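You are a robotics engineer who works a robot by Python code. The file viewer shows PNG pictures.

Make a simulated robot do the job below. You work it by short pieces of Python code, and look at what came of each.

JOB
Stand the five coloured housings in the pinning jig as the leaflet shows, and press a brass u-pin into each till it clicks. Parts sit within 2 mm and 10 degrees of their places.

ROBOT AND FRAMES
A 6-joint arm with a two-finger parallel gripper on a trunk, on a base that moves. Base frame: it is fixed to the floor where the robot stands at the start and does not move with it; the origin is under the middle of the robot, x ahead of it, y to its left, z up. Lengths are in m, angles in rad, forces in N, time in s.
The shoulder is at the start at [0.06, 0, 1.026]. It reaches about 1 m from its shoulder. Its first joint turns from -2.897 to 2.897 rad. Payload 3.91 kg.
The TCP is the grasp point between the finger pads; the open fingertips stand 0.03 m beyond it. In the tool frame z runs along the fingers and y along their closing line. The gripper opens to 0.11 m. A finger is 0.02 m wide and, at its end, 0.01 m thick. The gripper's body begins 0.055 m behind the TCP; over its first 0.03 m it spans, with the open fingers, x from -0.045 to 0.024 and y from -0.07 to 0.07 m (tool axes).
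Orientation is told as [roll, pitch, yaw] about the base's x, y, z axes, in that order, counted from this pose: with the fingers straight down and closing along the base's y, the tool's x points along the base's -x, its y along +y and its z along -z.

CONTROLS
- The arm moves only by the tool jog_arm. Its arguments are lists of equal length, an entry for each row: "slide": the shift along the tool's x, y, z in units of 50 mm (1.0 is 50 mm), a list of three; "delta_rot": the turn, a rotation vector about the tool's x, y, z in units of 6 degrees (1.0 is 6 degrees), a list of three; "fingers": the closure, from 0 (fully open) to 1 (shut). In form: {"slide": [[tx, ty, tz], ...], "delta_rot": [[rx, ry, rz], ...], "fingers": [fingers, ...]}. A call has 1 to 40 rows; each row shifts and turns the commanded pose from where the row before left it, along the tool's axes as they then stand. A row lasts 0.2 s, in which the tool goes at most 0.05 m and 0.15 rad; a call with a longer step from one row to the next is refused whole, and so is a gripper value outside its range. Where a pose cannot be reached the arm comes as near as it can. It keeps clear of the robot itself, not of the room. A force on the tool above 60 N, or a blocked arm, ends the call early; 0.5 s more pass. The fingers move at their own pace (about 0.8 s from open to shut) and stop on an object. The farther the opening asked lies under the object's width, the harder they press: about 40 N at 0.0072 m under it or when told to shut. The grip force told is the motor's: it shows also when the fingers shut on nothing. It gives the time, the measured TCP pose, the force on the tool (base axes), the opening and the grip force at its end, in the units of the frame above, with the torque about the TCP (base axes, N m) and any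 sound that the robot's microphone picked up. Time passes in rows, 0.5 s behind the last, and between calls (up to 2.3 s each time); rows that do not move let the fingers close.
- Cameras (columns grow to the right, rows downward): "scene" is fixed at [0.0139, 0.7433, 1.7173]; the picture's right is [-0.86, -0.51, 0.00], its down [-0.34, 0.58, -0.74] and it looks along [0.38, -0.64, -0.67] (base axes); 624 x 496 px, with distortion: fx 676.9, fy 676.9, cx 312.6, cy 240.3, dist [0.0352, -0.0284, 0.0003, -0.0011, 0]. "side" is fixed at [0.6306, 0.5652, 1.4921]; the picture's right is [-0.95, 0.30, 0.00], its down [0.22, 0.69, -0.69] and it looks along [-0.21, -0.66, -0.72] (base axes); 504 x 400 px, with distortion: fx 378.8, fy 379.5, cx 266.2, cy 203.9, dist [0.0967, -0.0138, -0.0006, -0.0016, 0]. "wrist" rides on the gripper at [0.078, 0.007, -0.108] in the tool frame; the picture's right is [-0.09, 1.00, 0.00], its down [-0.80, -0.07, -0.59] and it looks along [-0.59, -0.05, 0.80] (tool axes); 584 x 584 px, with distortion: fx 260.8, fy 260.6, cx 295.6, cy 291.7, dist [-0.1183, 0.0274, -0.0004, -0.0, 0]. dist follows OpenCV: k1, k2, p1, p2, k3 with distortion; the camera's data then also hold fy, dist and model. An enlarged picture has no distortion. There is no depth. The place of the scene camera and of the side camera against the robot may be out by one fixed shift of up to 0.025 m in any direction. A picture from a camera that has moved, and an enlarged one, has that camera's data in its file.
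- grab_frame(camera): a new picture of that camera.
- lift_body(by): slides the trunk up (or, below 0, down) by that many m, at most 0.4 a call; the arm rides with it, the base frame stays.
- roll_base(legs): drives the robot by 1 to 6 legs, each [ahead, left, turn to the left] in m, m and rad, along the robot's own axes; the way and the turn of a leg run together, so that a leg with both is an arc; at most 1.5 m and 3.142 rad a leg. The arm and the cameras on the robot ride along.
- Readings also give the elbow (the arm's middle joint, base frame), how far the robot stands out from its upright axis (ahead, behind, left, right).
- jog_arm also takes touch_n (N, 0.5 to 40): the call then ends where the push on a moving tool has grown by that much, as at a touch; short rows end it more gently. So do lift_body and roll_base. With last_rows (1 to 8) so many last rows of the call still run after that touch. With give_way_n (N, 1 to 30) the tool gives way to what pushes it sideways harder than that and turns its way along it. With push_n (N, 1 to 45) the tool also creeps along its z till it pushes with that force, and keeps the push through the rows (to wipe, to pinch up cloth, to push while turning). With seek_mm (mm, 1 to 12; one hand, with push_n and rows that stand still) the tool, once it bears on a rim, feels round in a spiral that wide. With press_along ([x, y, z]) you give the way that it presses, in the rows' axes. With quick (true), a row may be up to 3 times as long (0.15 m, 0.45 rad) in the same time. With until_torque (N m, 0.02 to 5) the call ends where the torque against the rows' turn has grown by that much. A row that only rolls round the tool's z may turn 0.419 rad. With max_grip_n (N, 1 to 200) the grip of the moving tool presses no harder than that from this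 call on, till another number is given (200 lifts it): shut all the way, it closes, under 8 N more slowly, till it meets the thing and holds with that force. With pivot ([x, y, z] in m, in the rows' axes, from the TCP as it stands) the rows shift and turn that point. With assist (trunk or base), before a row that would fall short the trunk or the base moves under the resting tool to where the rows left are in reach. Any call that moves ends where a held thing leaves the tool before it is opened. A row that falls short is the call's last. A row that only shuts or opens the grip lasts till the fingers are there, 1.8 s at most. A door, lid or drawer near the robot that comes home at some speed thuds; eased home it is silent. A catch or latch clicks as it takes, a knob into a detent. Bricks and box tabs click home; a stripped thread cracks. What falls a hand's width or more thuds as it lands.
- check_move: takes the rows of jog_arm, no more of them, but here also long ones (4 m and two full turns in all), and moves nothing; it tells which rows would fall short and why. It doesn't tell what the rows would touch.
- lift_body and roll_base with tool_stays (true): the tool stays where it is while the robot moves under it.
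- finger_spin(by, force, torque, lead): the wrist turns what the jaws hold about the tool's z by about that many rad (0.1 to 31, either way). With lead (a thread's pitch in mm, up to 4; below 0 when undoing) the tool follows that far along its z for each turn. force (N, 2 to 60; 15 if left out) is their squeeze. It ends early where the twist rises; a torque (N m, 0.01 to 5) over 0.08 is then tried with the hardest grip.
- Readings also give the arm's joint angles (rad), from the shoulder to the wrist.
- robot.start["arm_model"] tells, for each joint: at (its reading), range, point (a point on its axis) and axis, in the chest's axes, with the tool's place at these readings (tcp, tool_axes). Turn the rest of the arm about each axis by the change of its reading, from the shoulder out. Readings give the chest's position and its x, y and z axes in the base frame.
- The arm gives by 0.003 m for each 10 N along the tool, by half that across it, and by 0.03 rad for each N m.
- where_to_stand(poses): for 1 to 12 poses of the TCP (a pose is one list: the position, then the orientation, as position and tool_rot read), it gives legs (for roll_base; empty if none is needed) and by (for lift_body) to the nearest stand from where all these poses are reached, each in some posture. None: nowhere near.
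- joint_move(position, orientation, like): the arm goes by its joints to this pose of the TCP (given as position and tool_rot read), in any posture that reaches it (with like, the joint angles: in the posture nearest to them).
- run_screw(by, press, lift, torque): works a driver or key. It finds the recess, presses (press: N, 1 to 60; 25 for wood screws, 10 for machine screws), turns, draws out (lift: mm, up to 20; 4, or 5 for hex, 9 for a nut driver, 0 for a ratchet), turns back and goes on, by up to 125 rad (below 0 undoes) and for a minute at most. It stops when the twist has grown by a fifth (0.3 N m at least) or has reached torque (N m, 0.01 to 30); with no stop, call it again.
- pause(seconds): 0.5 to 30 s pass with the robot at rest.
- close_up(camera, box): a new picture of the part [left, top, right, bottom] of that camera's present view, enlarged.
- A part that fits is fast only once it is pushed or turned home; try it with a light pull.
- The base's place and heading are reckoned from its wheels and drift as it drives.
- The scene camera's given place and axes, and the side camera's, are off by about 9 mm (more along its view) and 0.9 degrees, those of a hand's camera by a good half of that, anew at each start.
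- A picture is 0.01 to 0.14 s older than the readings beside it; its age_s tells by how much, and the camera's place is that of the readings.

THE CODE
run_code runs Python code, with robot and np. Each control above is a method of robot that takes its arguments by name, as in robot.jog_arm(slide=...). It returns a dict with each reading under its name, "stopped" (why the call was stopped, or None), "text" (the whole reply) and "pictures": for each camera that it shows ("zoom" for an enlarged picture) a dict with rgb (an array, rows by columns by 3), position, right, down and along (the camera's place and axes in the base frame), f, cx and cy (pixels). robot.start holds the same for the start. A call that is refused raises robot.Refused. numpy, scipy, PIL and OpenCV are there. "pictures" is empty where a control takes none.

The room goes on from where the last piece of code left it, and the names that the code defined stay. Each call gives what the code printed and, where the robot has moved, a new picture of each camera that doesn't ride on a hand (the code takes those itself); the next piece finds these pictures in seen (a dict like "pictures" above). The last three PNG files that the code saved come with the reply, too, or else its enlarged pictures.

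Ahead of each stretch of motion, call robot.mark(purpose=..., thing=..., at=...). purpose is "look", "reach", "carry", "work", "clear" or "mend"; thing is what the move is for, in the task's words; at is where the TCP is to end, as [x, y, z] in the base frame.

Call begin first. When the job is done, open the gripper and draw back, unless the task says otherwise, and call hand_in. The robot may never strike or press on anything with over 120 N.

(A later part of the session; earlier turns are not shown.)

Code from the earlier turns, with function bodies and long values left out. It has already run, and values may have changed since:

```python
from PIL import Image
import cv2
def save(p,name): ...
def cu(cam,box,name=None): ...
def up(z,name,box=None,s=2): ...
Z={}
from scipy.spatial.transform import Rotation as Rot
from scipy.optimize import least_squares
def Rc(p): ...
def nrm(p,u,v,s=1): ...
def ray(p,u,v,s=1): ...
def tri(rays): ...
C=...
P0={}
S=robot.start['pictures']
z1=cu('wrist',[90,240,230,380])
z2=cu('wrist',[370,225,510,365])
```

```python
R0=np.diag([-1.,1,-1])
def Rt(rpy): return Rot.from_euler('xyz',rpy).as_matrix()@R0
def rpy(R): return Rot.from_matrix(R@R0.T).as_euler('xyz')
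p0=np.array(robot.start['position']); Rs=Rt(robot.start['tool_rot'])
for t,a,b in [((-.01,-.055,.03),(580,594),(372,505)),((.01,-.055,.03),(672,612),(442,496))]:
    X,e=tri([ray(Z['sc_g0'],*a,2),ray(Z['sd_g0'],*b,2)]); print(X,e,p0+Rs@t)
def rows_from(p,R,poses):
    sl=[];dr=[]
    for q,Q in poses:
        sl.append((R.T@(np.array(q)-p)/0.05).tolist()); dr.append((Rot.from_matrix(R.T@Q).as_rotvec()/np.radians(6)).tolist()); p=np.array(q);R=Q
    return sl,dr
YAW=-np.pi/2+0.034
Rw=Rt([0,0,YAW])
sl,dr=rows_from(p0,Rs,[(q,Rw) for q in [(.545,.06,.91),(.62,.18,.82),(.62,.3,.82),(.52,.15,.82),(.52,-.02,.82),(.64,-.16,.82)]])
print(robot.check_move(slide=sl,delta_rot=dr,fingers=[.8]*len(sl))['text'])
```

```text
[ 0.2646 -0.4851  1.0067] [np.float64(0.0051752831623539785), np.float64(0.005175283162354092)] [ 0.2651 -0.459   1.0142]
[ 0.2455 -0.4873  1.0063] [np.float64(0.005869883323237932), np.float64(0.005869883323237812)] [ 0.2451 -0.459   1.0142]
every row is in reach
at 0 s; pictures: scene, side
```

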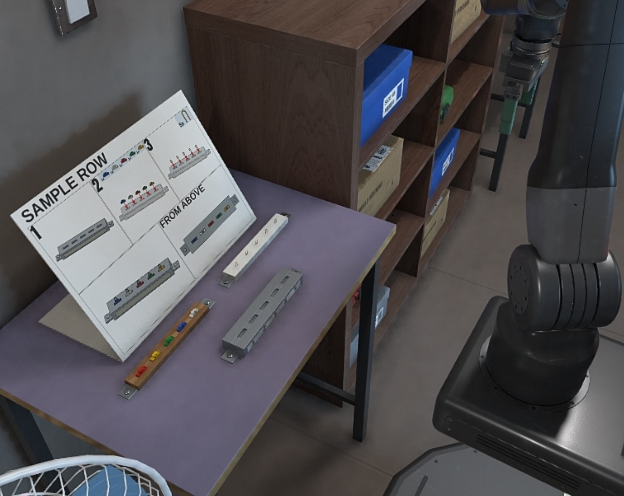

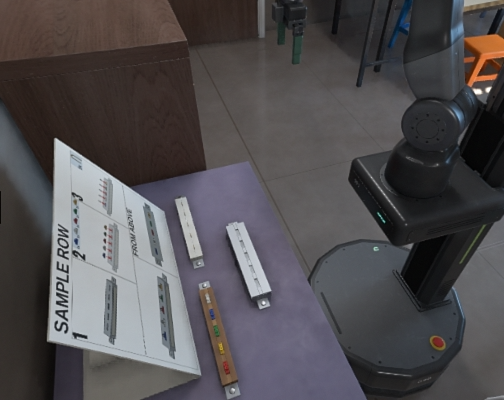

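```python
from scipy.spatial.transform import Slerp
class St: pass
st=St(); st.p=p0.copy(); st.R=Rs.copy(); st.f=0.0; st.r=robot.start
def fw(w): return float(np.clip(1-w/0.11,0,1))
LOG=[]
def show(r):
    print('t',r['time_s'],'pos',r['position'],'rot',r['tool_rot'],'F',r['ft_force'],'T',r['torque'],'w',r['width'],'gf',r['gripper_force'],'stopped',r['stopped'])
    ex={k:v for k,v in r.items() if k not in robot.start and k!='pictures'}
    if ex: print('   ',ex)
def send(poses,fs,quiet=False,**kw):
    sl,dr=rows_from(st.p,st.R,poses)
    r=robot.jog_arm(slide=sl,delta_rot=dr,fingers=[float(f) for f in fs],**kw)
    st.p=np.array(poses[-1][0],float); st.R=poses[-1][1]; st.f=fs[-1]; st.r=r
    LOG.append((st.p.copy(),r))
    if not quiet: show(r); print('   cmd',st.p,'meas-cmd mm',(np.array(r['position'])-st.p)*1e3)
    return r
def curve(pts,rad=0.02):
    pts=[np.array(p,float) for p in pts]; out=[pts[0]]
    for i in range(1,len(pts)-1):
        a,b,c=pts[i-1:i+2]; la=np.linalg.norm(a-b); lc=np.linalg.norm(c-b)
        A=b+(a-b)/la*min(rad,la*.5); Cc=b+(c-b)/lc*min(rad,lc*.5)
        for t in np.linspace(0,1,12): out.append((1-t)**2*A+2*t*(1-t)*b+t*t*Cc)
    out.append(pts[-1]); out=np.array(out)
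    s=np.r_[0,np.cumsum(np.linalg.norm(np.diff(out,axis=0),axis=1))]
    return out,s
def plan(pts,R=None,f=None,n=None,rad=0.02,vmax=0.04):
    R=st.R if R is None else R; f=st.f if f is None else f
    out,s=curve([st.p]+list(pts),rad)
    ang=np.linalg.norm(Rot.from_matrix(st.R.T@R).as_rotvec())
    if n is None: n=int(max(2,np.ceil(1.5*s[-1]/vmax),np.ceil(1.5*ang/0.13),np.ceil(np.sqrt(s[-1]/0.0015))))
    t=np.arange(1,n+1)/n; u=3*t*t-2*t**3
    sp=Slerp([0,1],Rot.from_matrix([st.R,R]))
    poses=[(np.array([np.interp(x*s[-1],s,out[:,k]) for k in range(3)]),sp(min(x,1)).as_matrix()) for x in u]
    return poses,[f]*n,u
def go(pts,R=None,f=None,n=None,rad=0.02,**kw):
    poses,fs,u=plan(pts,R,f,n,rad); return send(poses,fs,**kw)
robot.mark(purpose='reach',thing='blue housing',at=[.55,.075,.905])
poses,fs,u=plan([(.40,-.13,1.0),(.55,.075,.905)],Rw,fw(.022),rad=.12)
r=send(poses,list(fw(.022)*np.minimum(1,u*1.2)))
print(r['text'])
W1=robot.grab_frame(camera='wrist')['pictures']['wrist']; up(W1,'a.png')
print({a:b for a,b in W1.items() if a!='rgb'})
```

```text
t 5.4 pos [0.5503, 0.0762, 0.9033] rot [0.001, -0.004, -1.536] F [0.1, 0.5, -0.2] T [-0.01, -0.01, -0.02] w 0.0208 gf 0.1 stopped None
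    {"joints allow a turn about the tool's z of": [1.047, -4.712]}
   cmd [0.55  0.075 0.905] meas-cmd mm [ 0.3  1.2 -1.7]
time_s: 5.4
position: [0.5503, 0.0762, 0.9033]
tool_rot: [0.001, -0.004, -1.536]
ft_force: [0.1, 0.5, -0.2]
torque: [-0.01, -0.01, -0.02]
width: 0.0208
gripper_force: 0.1
joint angles: [-0.284, 0.726, 0.0, 1.546, -0.003, 0.866, 1.824]
elbow: [0.2972, 0.0729, 1.38]
joints allow a turn about the tool's z of: [1.047, -4.712]
trunk travel left (down, up): [-0.441, 0.099]
robot x, y, heading: [0.004, -0.0003, 0.005]
stands out: [0.608, 0.28, 0.28, 0.28]
chest position: [0.0025, 0.0004, 1.0263]
chest axes: [[1.0, 0.0, -0.0012], [0.0, 1.0, -0.0004], [0.0012, 0.0004, 1.0]]
{'position': array([0.5555, 0.1529, 1.0137]), 'right': array([ 0.9986, -0.0528,  0.002 ]), 'down': array([-0.0436, -0.8013,  0.5967]), 'along': array([-0.0299, -0.5959, -0.8025]), 'f': 260.8, 'cx': 295.6, 'cy': 291.7, 'fy': 260.6, 'dist': array([-0.1183,  0.0274, -0.0004, -0.    ,  0.    ]), 'model': 'radial', 'age_s': 0.023}
at 5 s; pictures: scene, side, a.png
```

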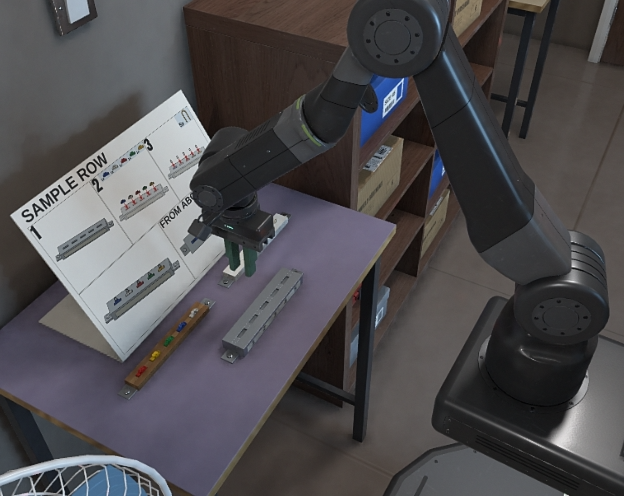

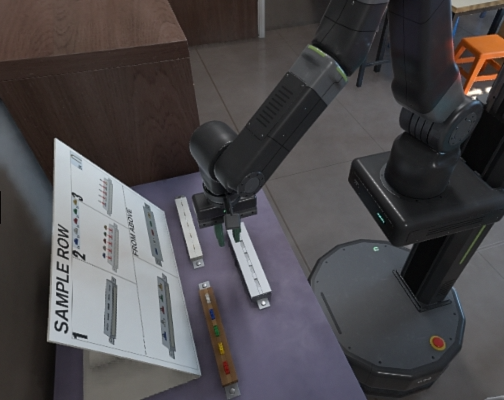

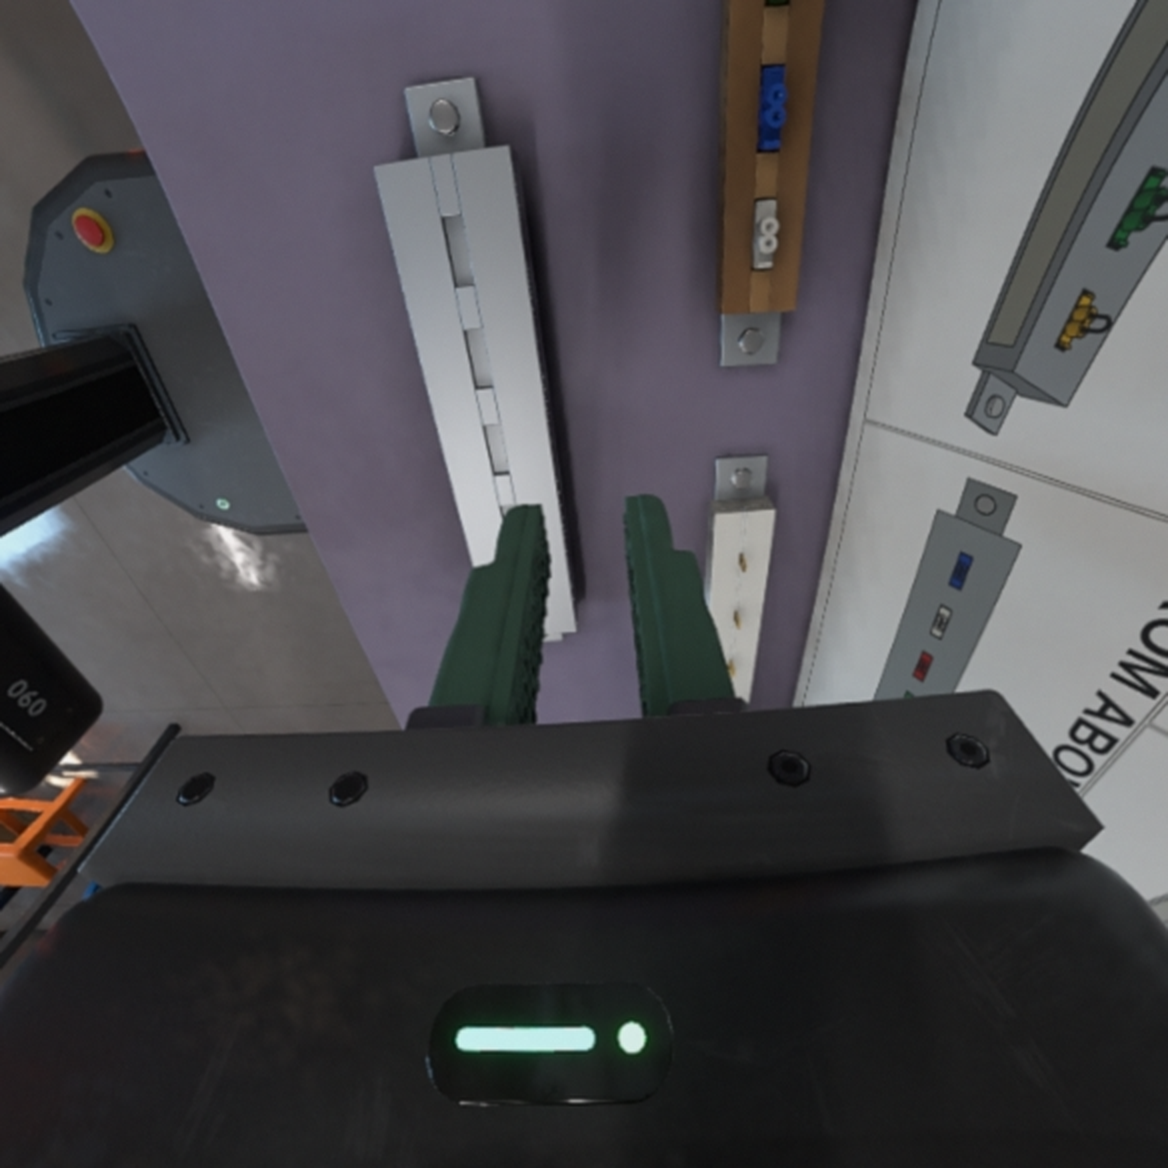

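```python
POSE={0:robot.start,1:st.r}
Z['w1_j']=cu('wrist',[160,30,300,170]); up(Z['w1_j'],'a.png')
Z['w1_h']=cu('wrist',[310,25,460,190]); up(Z['w1_h'],'b.png')
Z['w1_f']=cu('wrist',[230,190,400,350]); up(Z['w1_f'],'c.png')
for k in ['w1_j','w1_h','w1_f']: print({a:b for a,b in Z[k].items() if a!='rgb'})
```

```text
{'position': array([0.5555, 0.1529, 1.0137]), 'right': array([ 0.9986, -0.0528,  0.002 ]), 'down': array([-0.0436, -0.8013,  0.5967]), 'along': array([-0.0299, -0.5959, -0.8025]), 'f': 883.5, 'cx': 544.4, 'cy': 1007.1, 'age_s': 0.023}
{'position': array([0.5555, 0.1529, 1.0137]), 'right': array([ 0.9986, -0.0528,  0.002 ]), 'down': array([-0.0436, -0.8013,  0.5967]), 'along': array([-0.0299, -0.5959, -0.8025]), 'f': 757.3, 'cx': -2.1, 'cy': 884.8, 'age_s': 0.023}
{'position': array([0.5555, 0.1529, 1.0137]), 'right': array([ 0.9986, -0.0528,  0.002 ]), 'down': array([-0.0436, -0.8013,  0.5967]), 'along': array([-0.0299, -0.5959, -0.8025]), 'f': 867.1, 'cx': 223.6, 'cy': 367.9, 'age_s': 0.023}
at 5 s; pictures: a.png, b.png, c.png
```

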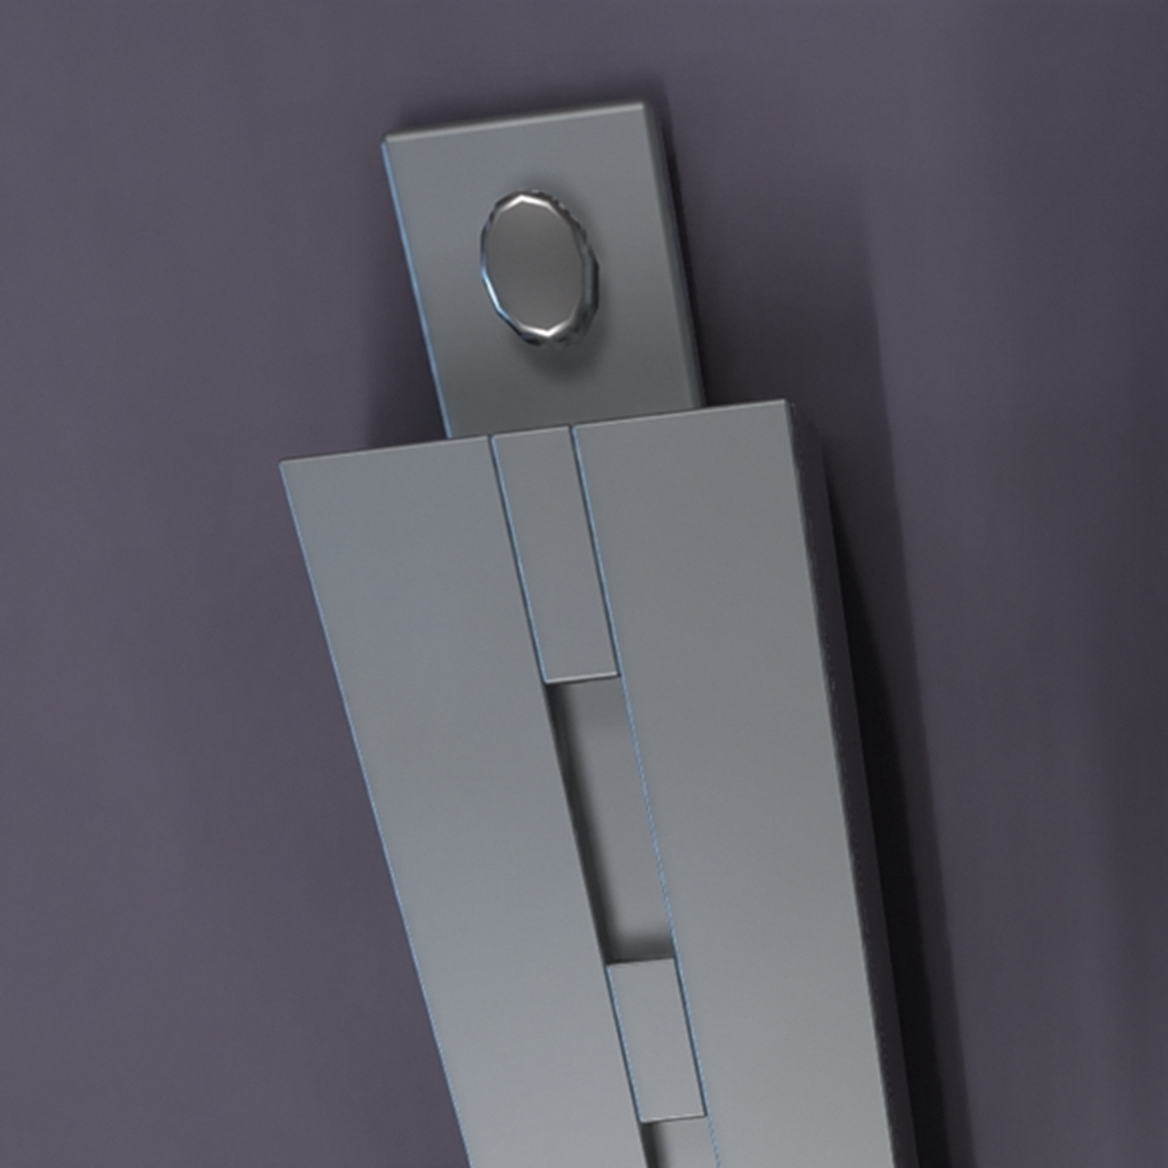

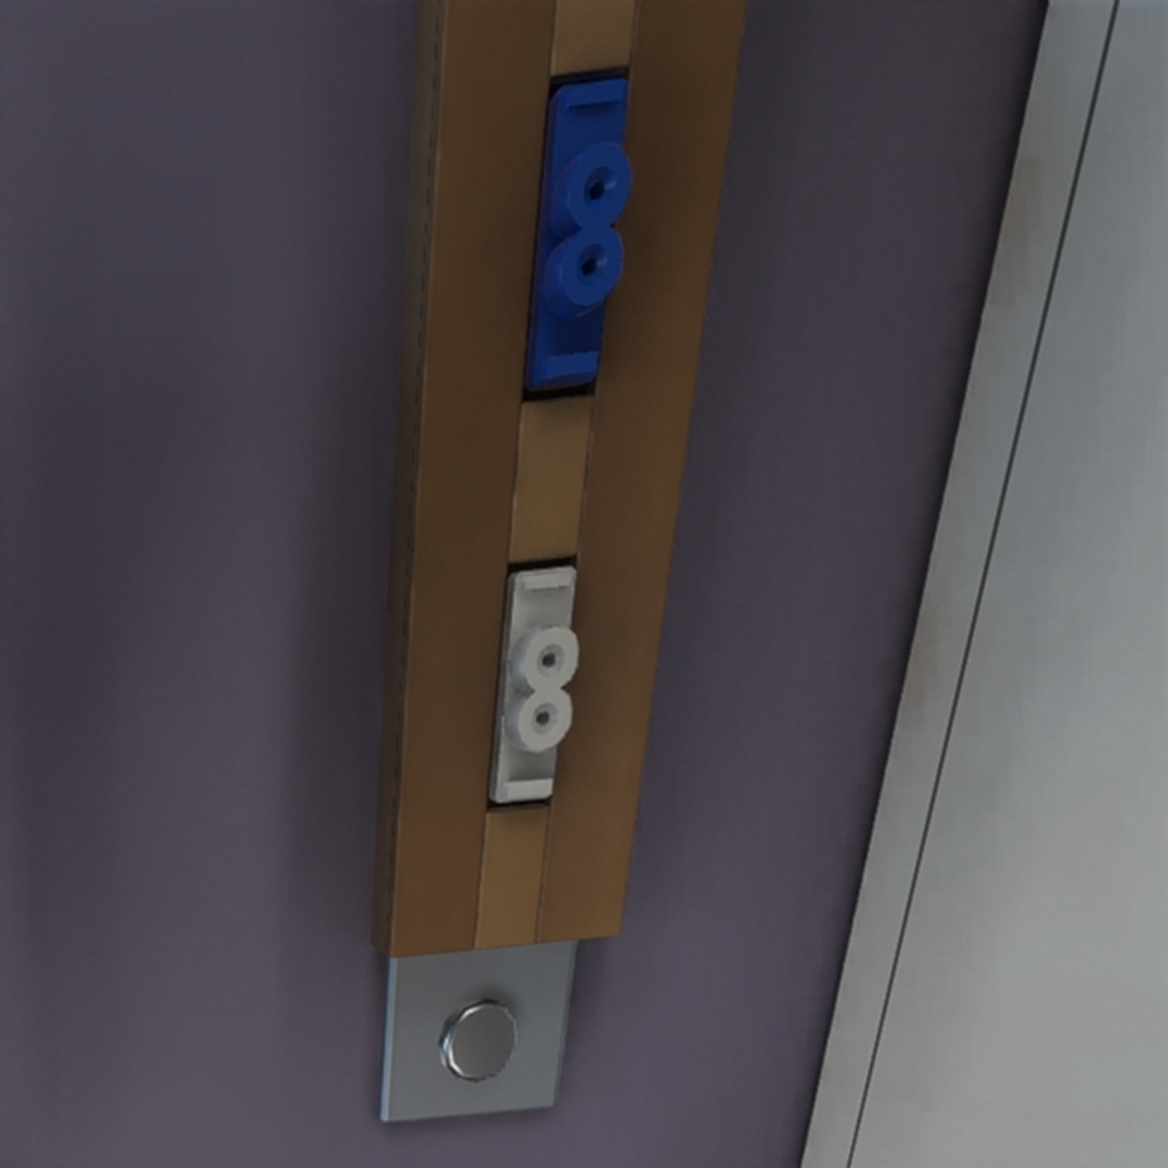

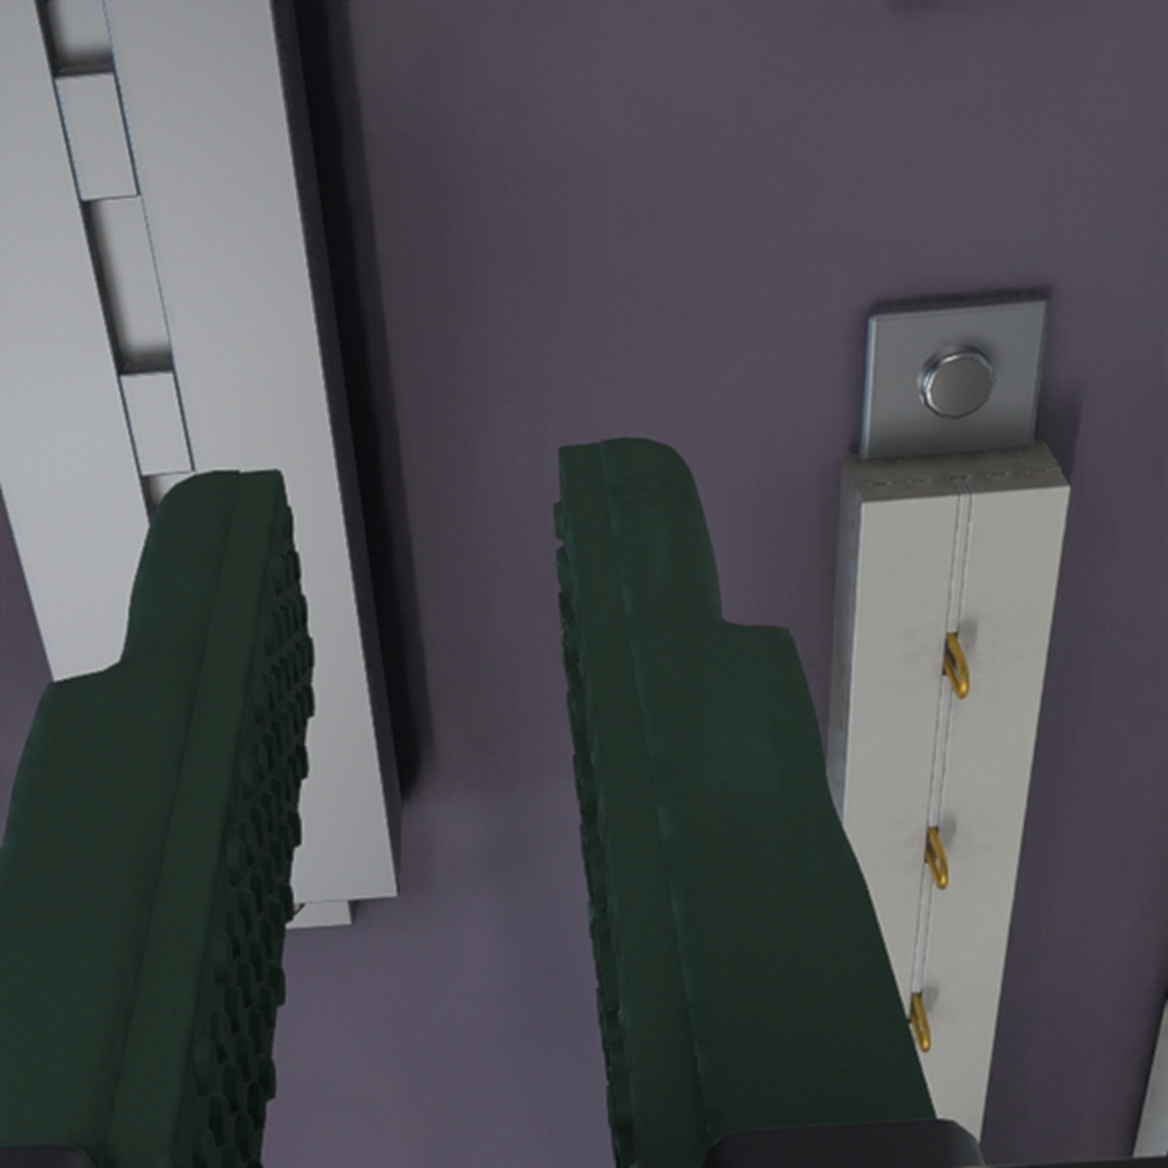

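```python
Z['sc_g1']=cu('scene',[190,215,294,298]); up(Z['sc_g1'],'a.png')
Z['sd_g1']=cu('side',[190,200,274,266]); up(Z['sd_g1'],'b.png')
Z['w1_t']=cu('wrist',[245,225,342,322]); up(Z['w1_t'],'c.png')
r=robot.grab_frame(camera='wrist'); print(r['text'], r.keys())
```

```text
taken dict_keys(['stopped', 'text', 'taken', 'pictures'])
at 5 s; pictures: a.png, b.png, c.png
```

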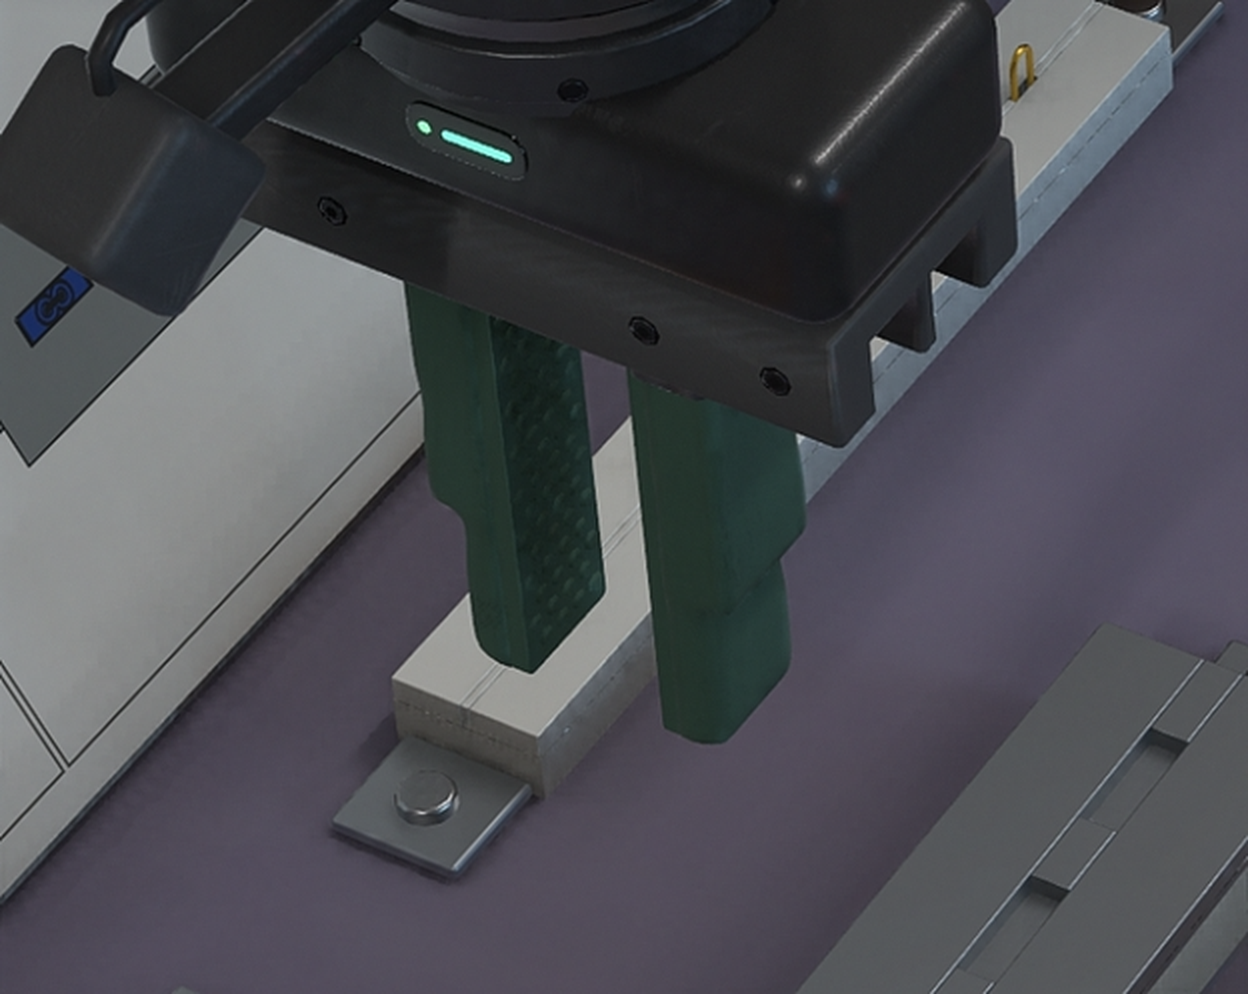

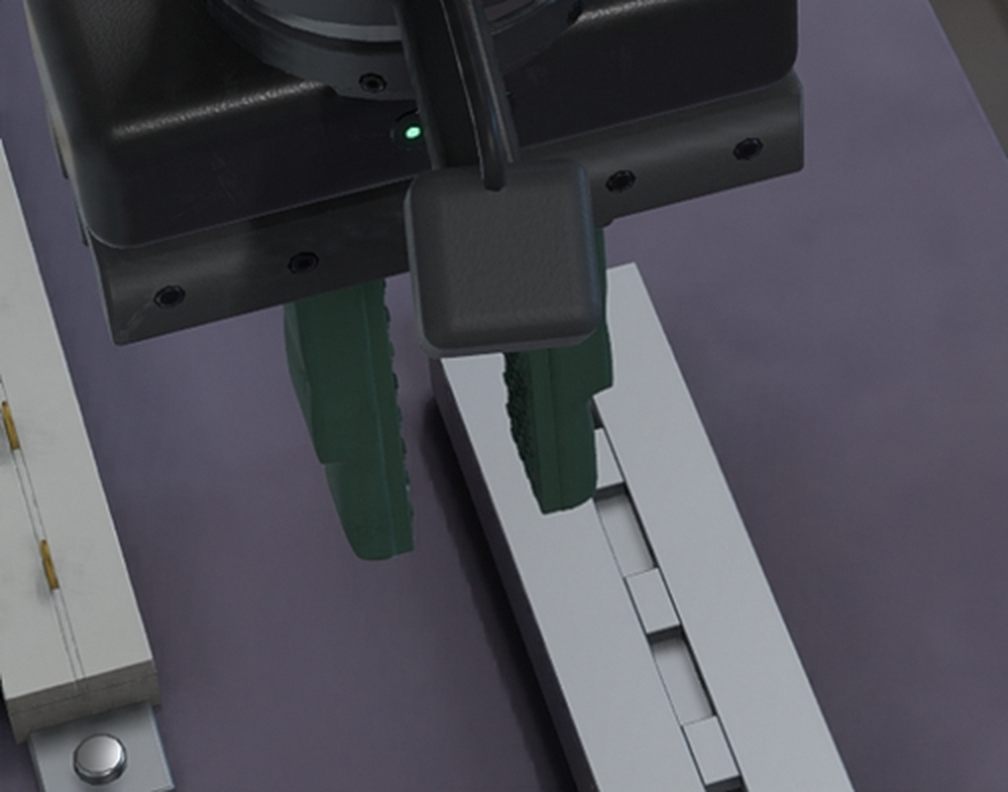

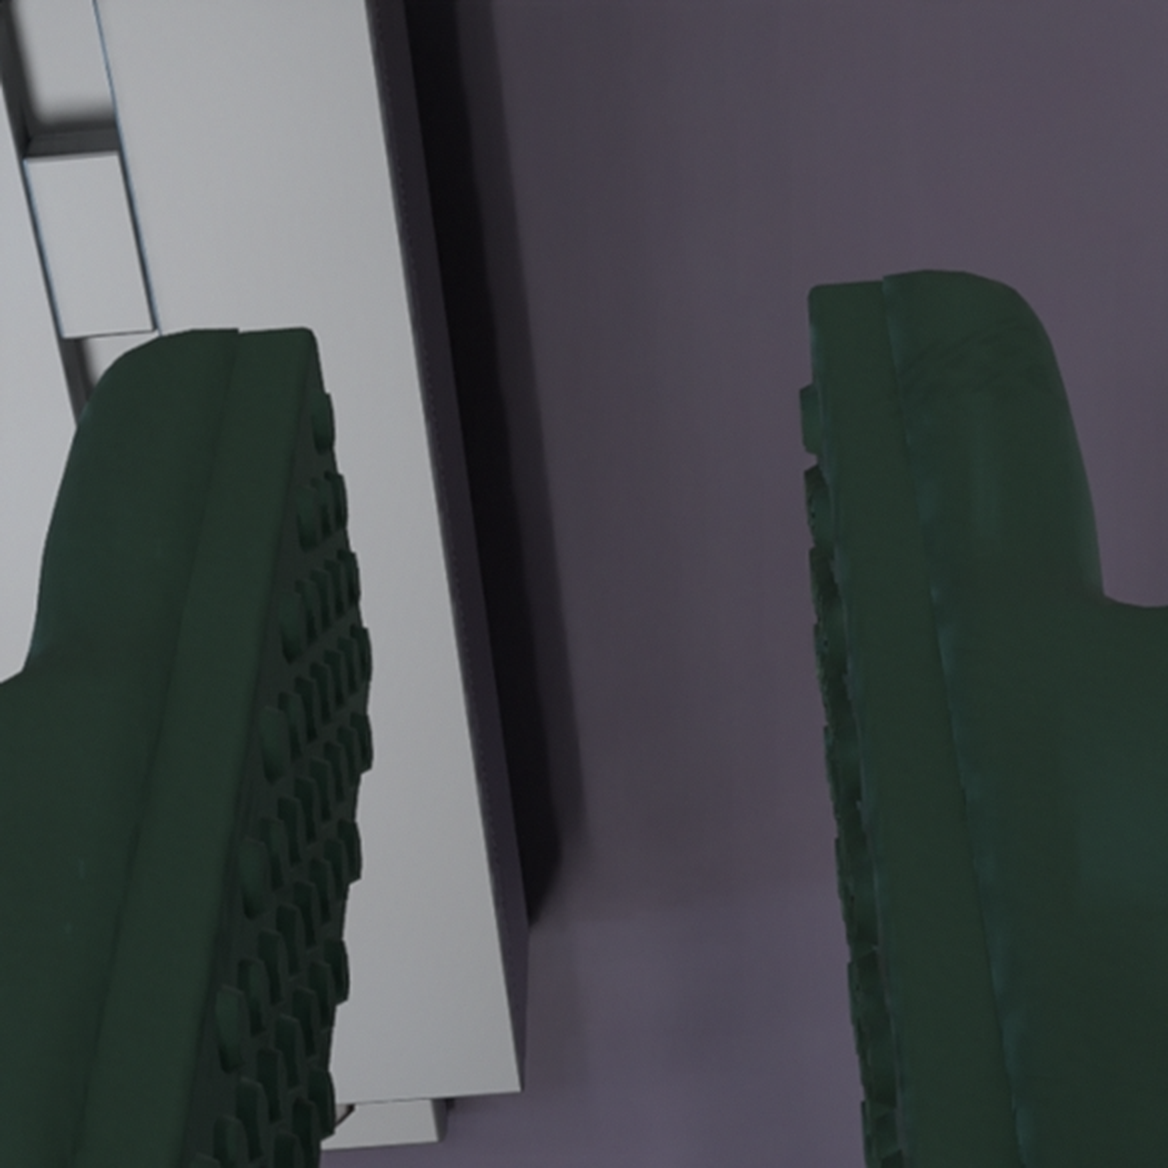

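```python
def orth(M): U,_,V=np.linalg.svd(M); return U@V
_l=[(robot.start,S['wrist']),(POSE[1],W1)]
CT=np.mean([Rt(r['tool_rot']).T@(p['position']-np.array(r['position'])) for r,p in _l],axis=0)
CR=orth(np.mean([Rt(r['tool_rot']).T@Rc(p) for r,p in _l],axis=0)); print(CT)
def toolpose(p):
    R=orth(Rc(p))@CR.T; return np.array(p['position'])-R@CT,R
TP={0:toolpose(S['wrist'])+(.1101,),1:toolpose(W1)+(.0208,)}
PAR={}  # name:(init,sigma)
def par(n,v,s): PAR[n]=(np.atleast_1d(np.array(v,float)),np.ones(np.size(v))*np.array(s))
par('sc',np.zeros(6),[.02]*3+[.016]*3); par('sd',np.zeros(6),[.02]*3+[.016]*3); par('w',np.zeros(6),[.004]*3+[.009]*3)
par('j',[.5205,.067,.793,.034,.022,.102,.0368,.0035,.0115],[.1]*4+[.01]*5)
par('h',[.6215,.2155,.785,.034,.014,.1,.0368,.0035,.0115],[.1]*4+[.01]*5)
par('p',[.632,-.071,.786,.034,.014,.1,.0368,.0008,.004],[.1]*4+[.01]*5)
par('scr',[.02,.03,.05,-.06],.02); par('pad',[.0097,.0005,.03],[.0005,.0005,.0003]); par('hz',[.007,.0027],.01)
for i in TP: par('d%d'%i,np.zeros(7),[.0004]*3+[.0015]*3+[.0002])
def Rz(a): c,s=np.cos(a),np.sin(a); return np.array([[c,-s,0],[s,c,0],[0,0,1]])
def rv(v): return cv2.Rodrigues(np.array(v,float))[0]
def tpose(V,i):
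    p,R,w=TP[i]; d=V.get('d%d'%i,np.zeros(7)); return p+d[:3],rv(d[3:6])@R,w+d[6]
def loc(V,g,x,y,z=0): a=V[g]; return a[:3]+Rz(a[3])@np.array([x,y,z])
def point(V,n,i):
    t=n[0]
    if t=='c': _,g,sx,sy=n; a=V[g]; return loc(V,g,sx*a[4],sy*a[5])
    if t=='e': _,g,sx,sy=n; a=V[g]; return loc(V,g,sx*a[7],sy*a[5])
    if t=='k': _,g,k,sx,sy=n; a=V[g]; return loc(V,g,sx*a[7],(3-k)*a[6]+sy*a[8])
    if t=='hole': _,k,sy=n; a=V['h']; return loc(V,'h',0,(3-k)*a[6]+sy*V['hz'][1],V['hz'][0])
    if t=='f': return V[n[1]]
    p,R,w=tpose(V,i)
    if t=='t': return p+R@V[n[1]]
    if t=='scr': a=V['scr']; return p+R@np.array([a[0],np.sign(n[1])*a[abs(n[1])],a[3]])
    if t=='pad': a=V['pad']; return p+R@np.array([n[1]*a[0],n[2]*(w/2+a[1]),a[2]])
def cam(V,key,i):
    z=Z[key]
    if key[0]=='w':
        p,R,w=tpose(V,i); d=V['w']; return p+R@(CT+d[:3]),R@rv(d[3:])@CR
    d=V[key[:2]]; return z['position']+d[:3],rv(d[3:])@orth(Rc(z))
def proj(V,key,i,X,c=None):
    o,R=c or cam(V,key,i); z=Z[key]; q=(np.array(X)-o)@R
    return (np.stack([z['f']*q[...,0]/q[...,2]+z['cx'],z['f']*q[...,1]/q[...,2]+z['cy']],-1)+.5)*2-.5
def rayV(V,key,i,u,v):
    o,R=cam(V,key,i); d=R@np.r_[nrm(Z[key],u,v,2),1]; return o,d/np.linalg.norm(d)
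def onz(V,key,i,u,v,z): o,d=rayV(V,key,i,u,v); return o+d*(z-o[2])/d[2]
OBS=[]
def ob(key,i,L,s=1.3):
    for n,uv in L: OBS.append((key,i,n,np.array(uv,float),s))
for g in 'jhp':
    for nm,(sx,sy) in {'np':(1,1),'nm':(-1,1),'fp':(1,-1),'fm':(-1,-1)}.items():
        a,b=C[g][g+'_'+nm]; ob('sc_'+g,0,[(('c',g,sx,sy),a)]); ob('sd_'+g,0,[(('c',g,sx,sy),b)])
for k,c in enumerate(['red','yel','grn','blu','wht'],1):
    for m,sy in (('1',1),('2',-1)):
        a,b=C['h'][c+m]; ob('sc_h',0,[(('hole',k,sy),a)]); ob('sd_h',0,[(('hole',k,sy),b)])
for g,n in [('j','j_bolt'),('h','h_b1'),('h','h_b2'),('p','p_b')]:
    par(n,P0[n],.1); a,b=C[g][n]; ob('sc_'+g,0,[(('f',n),a)],2); ob('sd_'+g,0,[(('f',n),b)],2)
ob('w1_j',1,[(('c','j',-1,1),(279,462)),(('c','j',1,1),(788,400)),(('e','j',-1,1),(490,435)),(('e','j',1,1),(571,426)),(('k','j',1,-1,1),(544,684)),(('k','j',1,1,1),(620,676)),(('k','j',1,-1,-1),(606,965)),(('k','j',1,1,-1),(676,957)),(('k','j',2,-1,1),(640,1123)),(('k','j',2,1,1),(707,1116)),(('f','j_bolt'),(535,265))])
ob('w1_h',1,[(('c','h',-1,-1),(391,957)),(('c','h',1,-1),(620,935)),(('hole',4,1),(599,187)),(('hole',4,-1),(591,263)),(('hole',5,1),(550,659)),(('hole',5,-1),(544,718)),(('f','h_b2'),(482,1041)),(('k','h',4,-1,1),(550,75)),(('k','h',4,1,1),(630,65)),(('k','h',4,-1,-1),(522,402)),(('k','h',4,1,-1),(594,395)),(('k','h',5,-1,1),(508,563)),(('k','h',5,1,1),(578,555))])
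ob('w1_f',1,[(('c','j',1,-1),(397,896)),(('c','p',-1,1),(861,501)),(('c','p',1,1),(1070,486)),(('f','p_b'),(958,384)),(('k','j',2,-1,-1),(54,77)),(('k','j',2,1,-1),(116,72)),(('k','j',3,-1,1),(81,201)),(('k','j',3,1,1),(140,196)),(('k','j',3,-1,-1),(120,376)),(('k','j',3,1,-1),(174,372)),(('k','j',4,-1,1),(141,475)),(('k','j',4,1,1),(193,471))])
ob('w1_t',1,[(('pad',1,-1),(314,326)),(('pad',1,1),(809,286))],3)
ob('sc_g1',1,[(('pad',1,1),(531,674)),(('pad',-1,1),(605,592)),(('pad',1,-1),(664,730)),(('scr',1),(332,210)),(('scr',-1),(644,331)),(('scr',-2),(775,381))])
ob('sd_g1',1,[(('pad',1,1),(413,550)),(('pad',1,-1),(543,514)),(('scr',2),(169,296)),(('scr',1),(303,262)),(('scr',-1),(621,180)),(('scr',-2),(748,148))])
ob('sc_g0',0,[(('pad',-1,-1),(580,594)),(('pad',1,-1),(672,613)),(('scr',2),(678,433)),(('scr',1),(712,385)),(('scr',-1),(795,268)),(('scr',-2),(828,223))],2)
ob('sd_g0',0,[(('pad',-1,-1),(372,505)),(('pad',1,-1),(442,496))],2)
ob('w_f0a',0,[(('pad',1,-1),(441*2,93*2)),(('pad',-1,-1),(479*2,198*2))],4)
ob('w_f0b',0,[(('pad',1,1),((678-584)*2,93*2)),(('pad',-1,1),((661-584)*2,207*2))],4)
ob('sd_j',0,[(('k','j',1,1,-1),(537,509)),(('k','j',1,-1,-1),(561,503)),(('k','j',1,1,1),(562,577)),(('k','j',1,-1,1),(586,570)),(('k','j',5,1,-1),(385,117)),(('k','j',5,-1,-1),(407,112)),(('k','j',5,1,1),(405,170)),(('k','j',5,-1,1),(427,165)),(('e','j',1,1),(582,631)),(('e','j',-1,1),(607,623))])
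ob('sc_j',0,[(('k','j',1,1,-1),(432,614)),(('k','j',1,-1,-1),(461,626)),(('k','j',1,1,1),(367,692)),(('k','j',1,-1,1),(397,705)),(('k','j',5,1,-1),(813,142)),(('k','j',5,-1,-1),(841,153)),(('k','j',5,1,1),(759,209)),(('k','j',5,-1,1),(787,220))])
V={}
def solve(free=None,obs=None,verbose=True):
    global V
    obs=OBS if obs is None else obs
    for n in PAR:
        if n not in V: V[n]=PAR[n][0].copy()
    names=list(PAR) if free is None else free
    x0=np.concatenate([(V[n]-PAR[n][0])/PAR[n][1] for n in names])
    def unp(x):
        U=dict(V); k=0
        for n in names: m=len(PAR[n][0]); U[n]=PAR[n][0]+x[k:k+m]*PAR[n][1]; k+=m
        return U
    def res(x):
        U=unp(x); cs={}; out=[x]
        for key,i,n,uv,s in obs:
            if (key,i) not in cs: cs[key,i]=cam(U,key,i)
            out.append((proj(U,key,i,point(U,n,i),cs[key,i])-uv)/s)
        return np.concatenate(out)
    sol=least_squares(res,x0,method='lm'); V=unp(sol.x)
    cov=np.linalg.inv(sol.jac.T@sol.jac); sd=np.sqrt(np.diag(cov)); k=0
    e=sol.fun[len(x0):].reshape(-1,2); print('rms',np.sqrt((e**2).mean()))
    for n in names:
        m=len(PAR[n][0])
        if verbose: print(n,np.round(V[n]*1e3,2),'+-',np.round(sd[k:k+m]*PAR[n][1]*1e3,2))
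        k+=m
    for o,ee in zip(obs,e):
        if np.linalg.norm(ee)>2.5: print('  out',o[:3],ee*o[4])
solve()
Z['w1_s1']=cu('wrist',[80,345,195,445]); Z['w1_s2']=cu('wrist',[380,330,500,430])
up(Z['w1_s1'],'a.png'); up(Z['w1_s2'],'b.png')
```

```text
[ 0.0762  0.007  -0.1096]
rms 0.5628898529471519
sc [  1.39 -16.79 -18.53   4.1   -6.8    0.85] +- [1.89 1.31 1.78 1.15 1.42 1.23]
sd [-5.87 -0.8   0.54  0.29  1.8  -0.48] +- [1.24 1.02 1.37 1.2  1.5  1.03]
w [-1.83  0.79 12.08 -1.54  4.42  1.07] +- [0.34 0.34 0.43 2.   2.01 1.4 ]
j [514.42  72.99 801.53  35.02  21.89  99.9   36.02   3.45  11.  ] +- [0.42 0.43 0.58 1.2  0.07 0.14 0.05 0.03 0.04]
h [614.53 216.8  791.72  34.8   13.87  97.96  36.07   3.7   11.55] +- [0.52 0.55 0.63 1.3  0.08 0.15 0.06 0.05 0.05]
p [624.45 -63.39 793.21  35.28  13.96  97.94  36.8    0.8    4.  ] +- [ 0.49  0.57  0.72  1.43  0.08  0.18 10.   10.   10.  ]
scr [ 23.02  25.32  46.05 -64.54] +- [0.24 0.1  0.13 0.43]
pad [ 9.62  0.96 29.93] +- [0.09 0.11 0.3 ]
hz [6.9  2.64] +- [0.15 0.04]
d0 [ 0.03 -0.07  0.06  0.08  0.55 -0.18 -0.02] +- [0.39 0.4  0.37 1.37 1.45 1.44 0.18]
d1 [-0.03  0.08 -0.05 -0.49 -0.55 -0.41  0.06] +- [0.39 0.39 0.37 1.43 1.26 1.25 0.18]
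j_bolt [510.46 185.17 786.4 ] +- [0.49 0.51 0.72]
h_b1 [610.5  326.95 785.75] +- [0.79 0.81 1.22]
h_b2 [618.36 106.92 785.61] +- [0.57 0.54 1.01]
p_b [620.39  47.01 785.45] +- [0.57 0.68 1.05]
at 5 s; pictures: a.png, b.png
```

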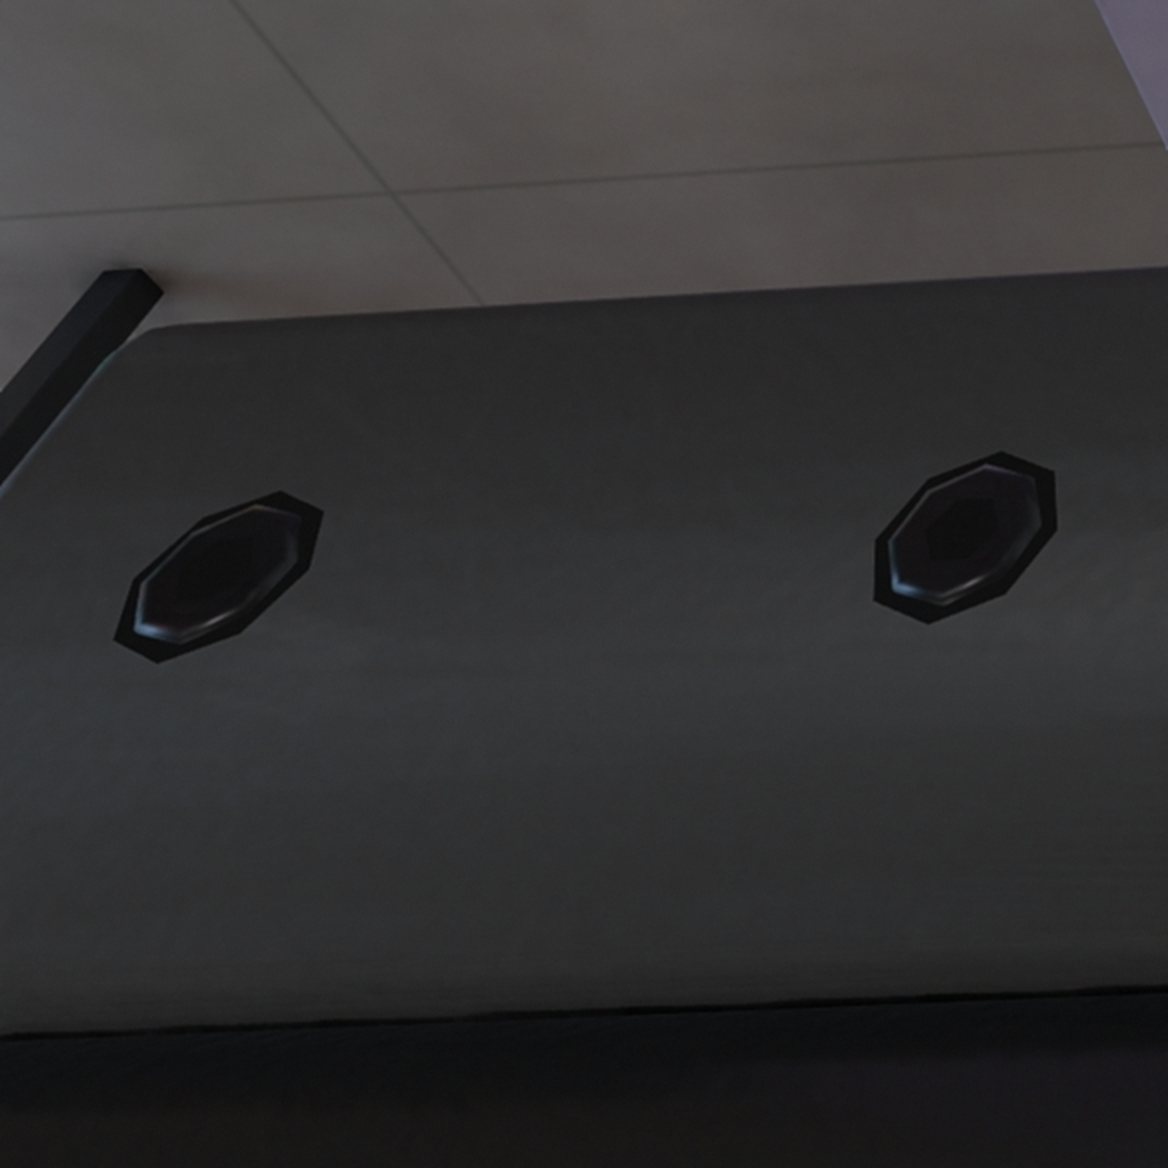

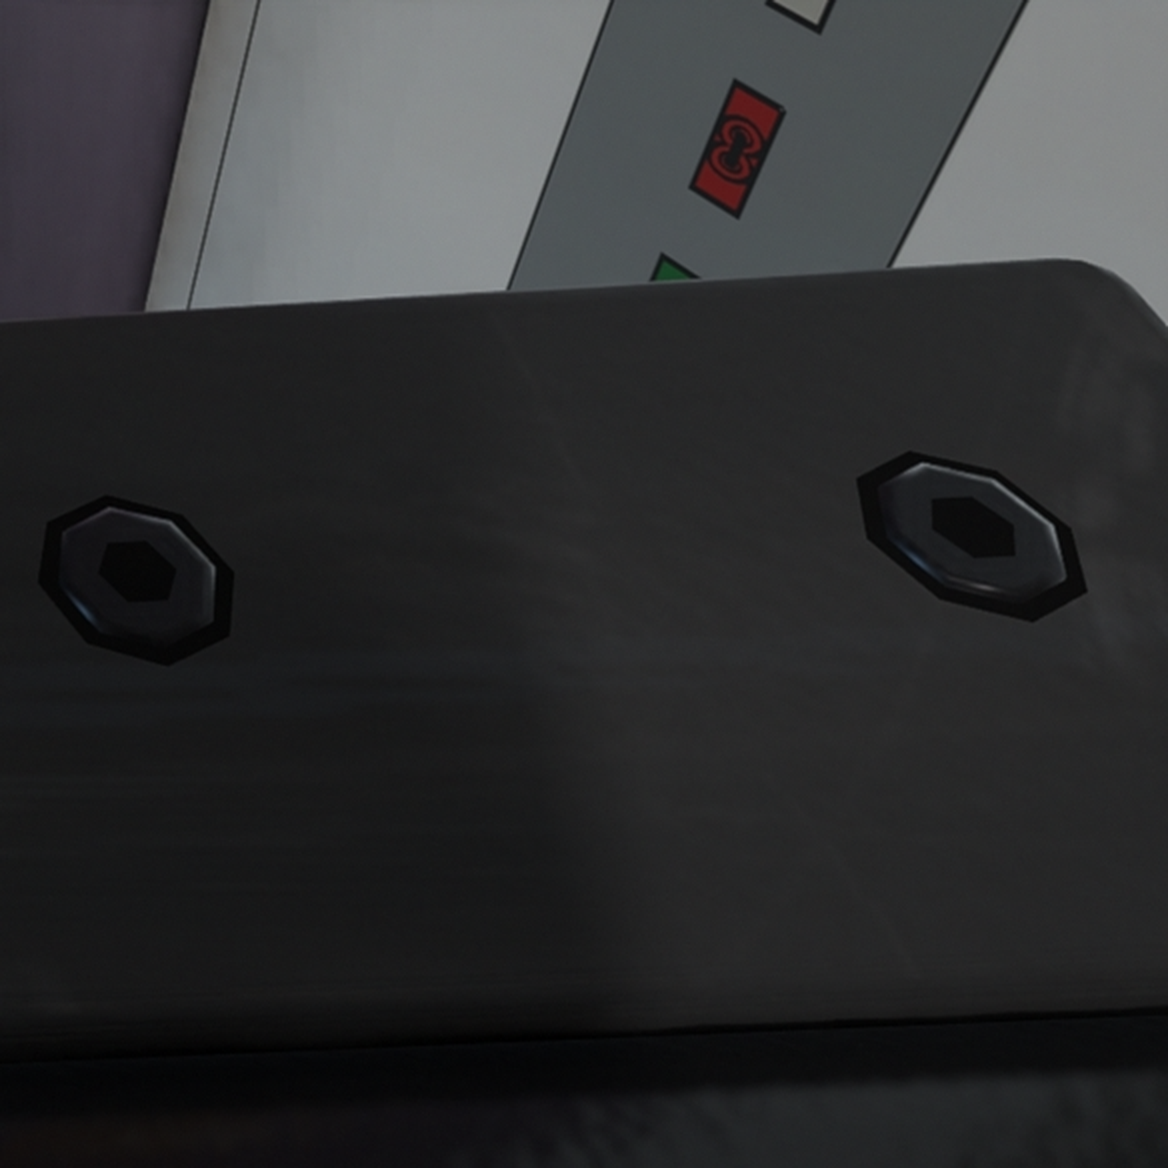

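```python
ob('w1_s1',1,[(('scr',-2),(218,574)),(('scr',-1),(965,535))],5)
ob('w1_s2',1,[(('scr',1),(137,577)),(('scr',2),(972,533))],5)
par('w',np.zeros(6),[.006,.006,.01]+[.009]*3)
par('fs',np.zeros(3),.006)
def fsc(V,key): return 1+V['fs'][2 if key[0]=='w' else {'sc':0,'sd':1}[key[:2]]]
def proj(V,key,i,X,c=None):
    o,R=c or cam(V,key,i); z=Z[key]; q=(np.array(X)-o)@R; f=z['f']*fsc(V,key)
    return (np.stack([f*q[...,0]/q[...,2]+z['cx'],f*q[...,1]/q[...,2]+z['cy']],-1)+.5)*2-.5
def rayV(V,key,i,u,v):
    o,R=cam(V,key,i); d=R@np.r_[nrm(Z[key],u,v,2)/fsc(V,key),1]; return o,d/np.linalg.norm(d)
solve()
def toloc(g,X): a=V[g]; return Rz(a[3]).T@(np.array(X)-a[:3])*1e3
zt=V['h'][2]
for uv in [(509,572),(576,565),(491,802),(552,798)]: print('base',toloc('h',onz(V,'w1_h',1,*uv,zt+.0015)))
for uv in [(521,662),(579,656),(554,627),(540,750)]: print('barrel',toloc('h',onz(V,'w1_h',1,*uv,zt+V['hz'][0])))
def onx(g,key,i,u,v,x):
    o,d=rayV(V,key,i,u,v); a=V[g]; o=Rz(a[3]).T@(o-a[:3]); d=Rz(a[3]).T@d; return (o+d*(x-o[0])/d[0])*1e3
Z['sc_h2']=cu('scene',[160,290,264,373]); up(Z['sc_h2'],'a.png',(80,80,260,260),6); up(Z['sc_h2'],'b.png',(400,130,580,310),6)
```

```text
rms 0.5530873624523485
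sc [  0.82 -16.68 -18.16   4.3   -7.05   1.05] +- [2.81 3.79 4.13 1.16 1.3  1.25]
sd [-5.55 -0.61  0.87  0.46  2.15 -0.54] +- [1.35 1.98 2.01 1.26 1.52 1.02]
w [-2.11  0.82 12.3  -1.22  5.13  1.17] +- [0.38 0.14 0.47 0.88 1.83 1.26]
j [514.37  73.09 801.6   35.    21.9   99.87  36.01   3.45  10.99] +- [0.41 0.45 0.58 1.18 0.07 0.15 0.06 0.03 0.04]
h [614.51 216.86 791.74  34.85  13.88  97.95  36.06   3.7   11.55] +- [0.51 0.55 0.62 1.3  0.08 0.17 0.07 0.05 0.05]
p [624.39 -63.2  793.32  35.18  13.96  97.91  36.8    0.8    4.  ] +- [ 0.49  0.61  0.72  1.45  0.08  0.19 10.   10.   10.  ]
scr [ 23.01  25.3   46.08 -64.41] +- [0.24 0.08 0.12 0.4 ]
pad [ 9.61  0.97 29.99] +- [0.09 0.11 0.3 ]
hz [6.89 2.64] +- [0.15 0.04]
d0 [ 0.03 -0.05  0.03  0.24  0.48 -0.09 -0.02] +- [0.39 0.4  0.38 1.39 1.44 1.44 0.18]
d1 [-0.03  0.06 -0.03 -0.34 -0.38 -0.4   0.06] +- [0.39 0.39 0.38 1.43 1.24 1.21 0.18]
j_bolt [510.41 185.26 786.48] +- [0.48 0.52 0.72]
h_b1 [610.48 327.01 785.77] +- [0.78 0.83 1.22]
h_b2 [618.32 107.04 785.71] +- [0.56 0.56 1.01]
p_b [620.34  47.18 785.56] +- [0.56 0.69 1.04]
fs [ 0.46  0.53 -2.33] +- [4.49 2.87 2.71]
base [ -3.8767 -61.4624   1.5   ]
base [  3.2617 -61.506    1.5   ]
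base [ -3.6282 -82.5445   1.5   ]
base [  3.3954 -82.7809   1.5   ]
barrel [ -3.1955 -69.3899   6.8945]
barrel [  2.9936 -69.4187   6.8945]
barrel [ -0.0228 -66.6388   6.8945]
barrel [ -0.1684 -77.5972   6.8945]
at 5 s; pictures: a.png, b.png
```

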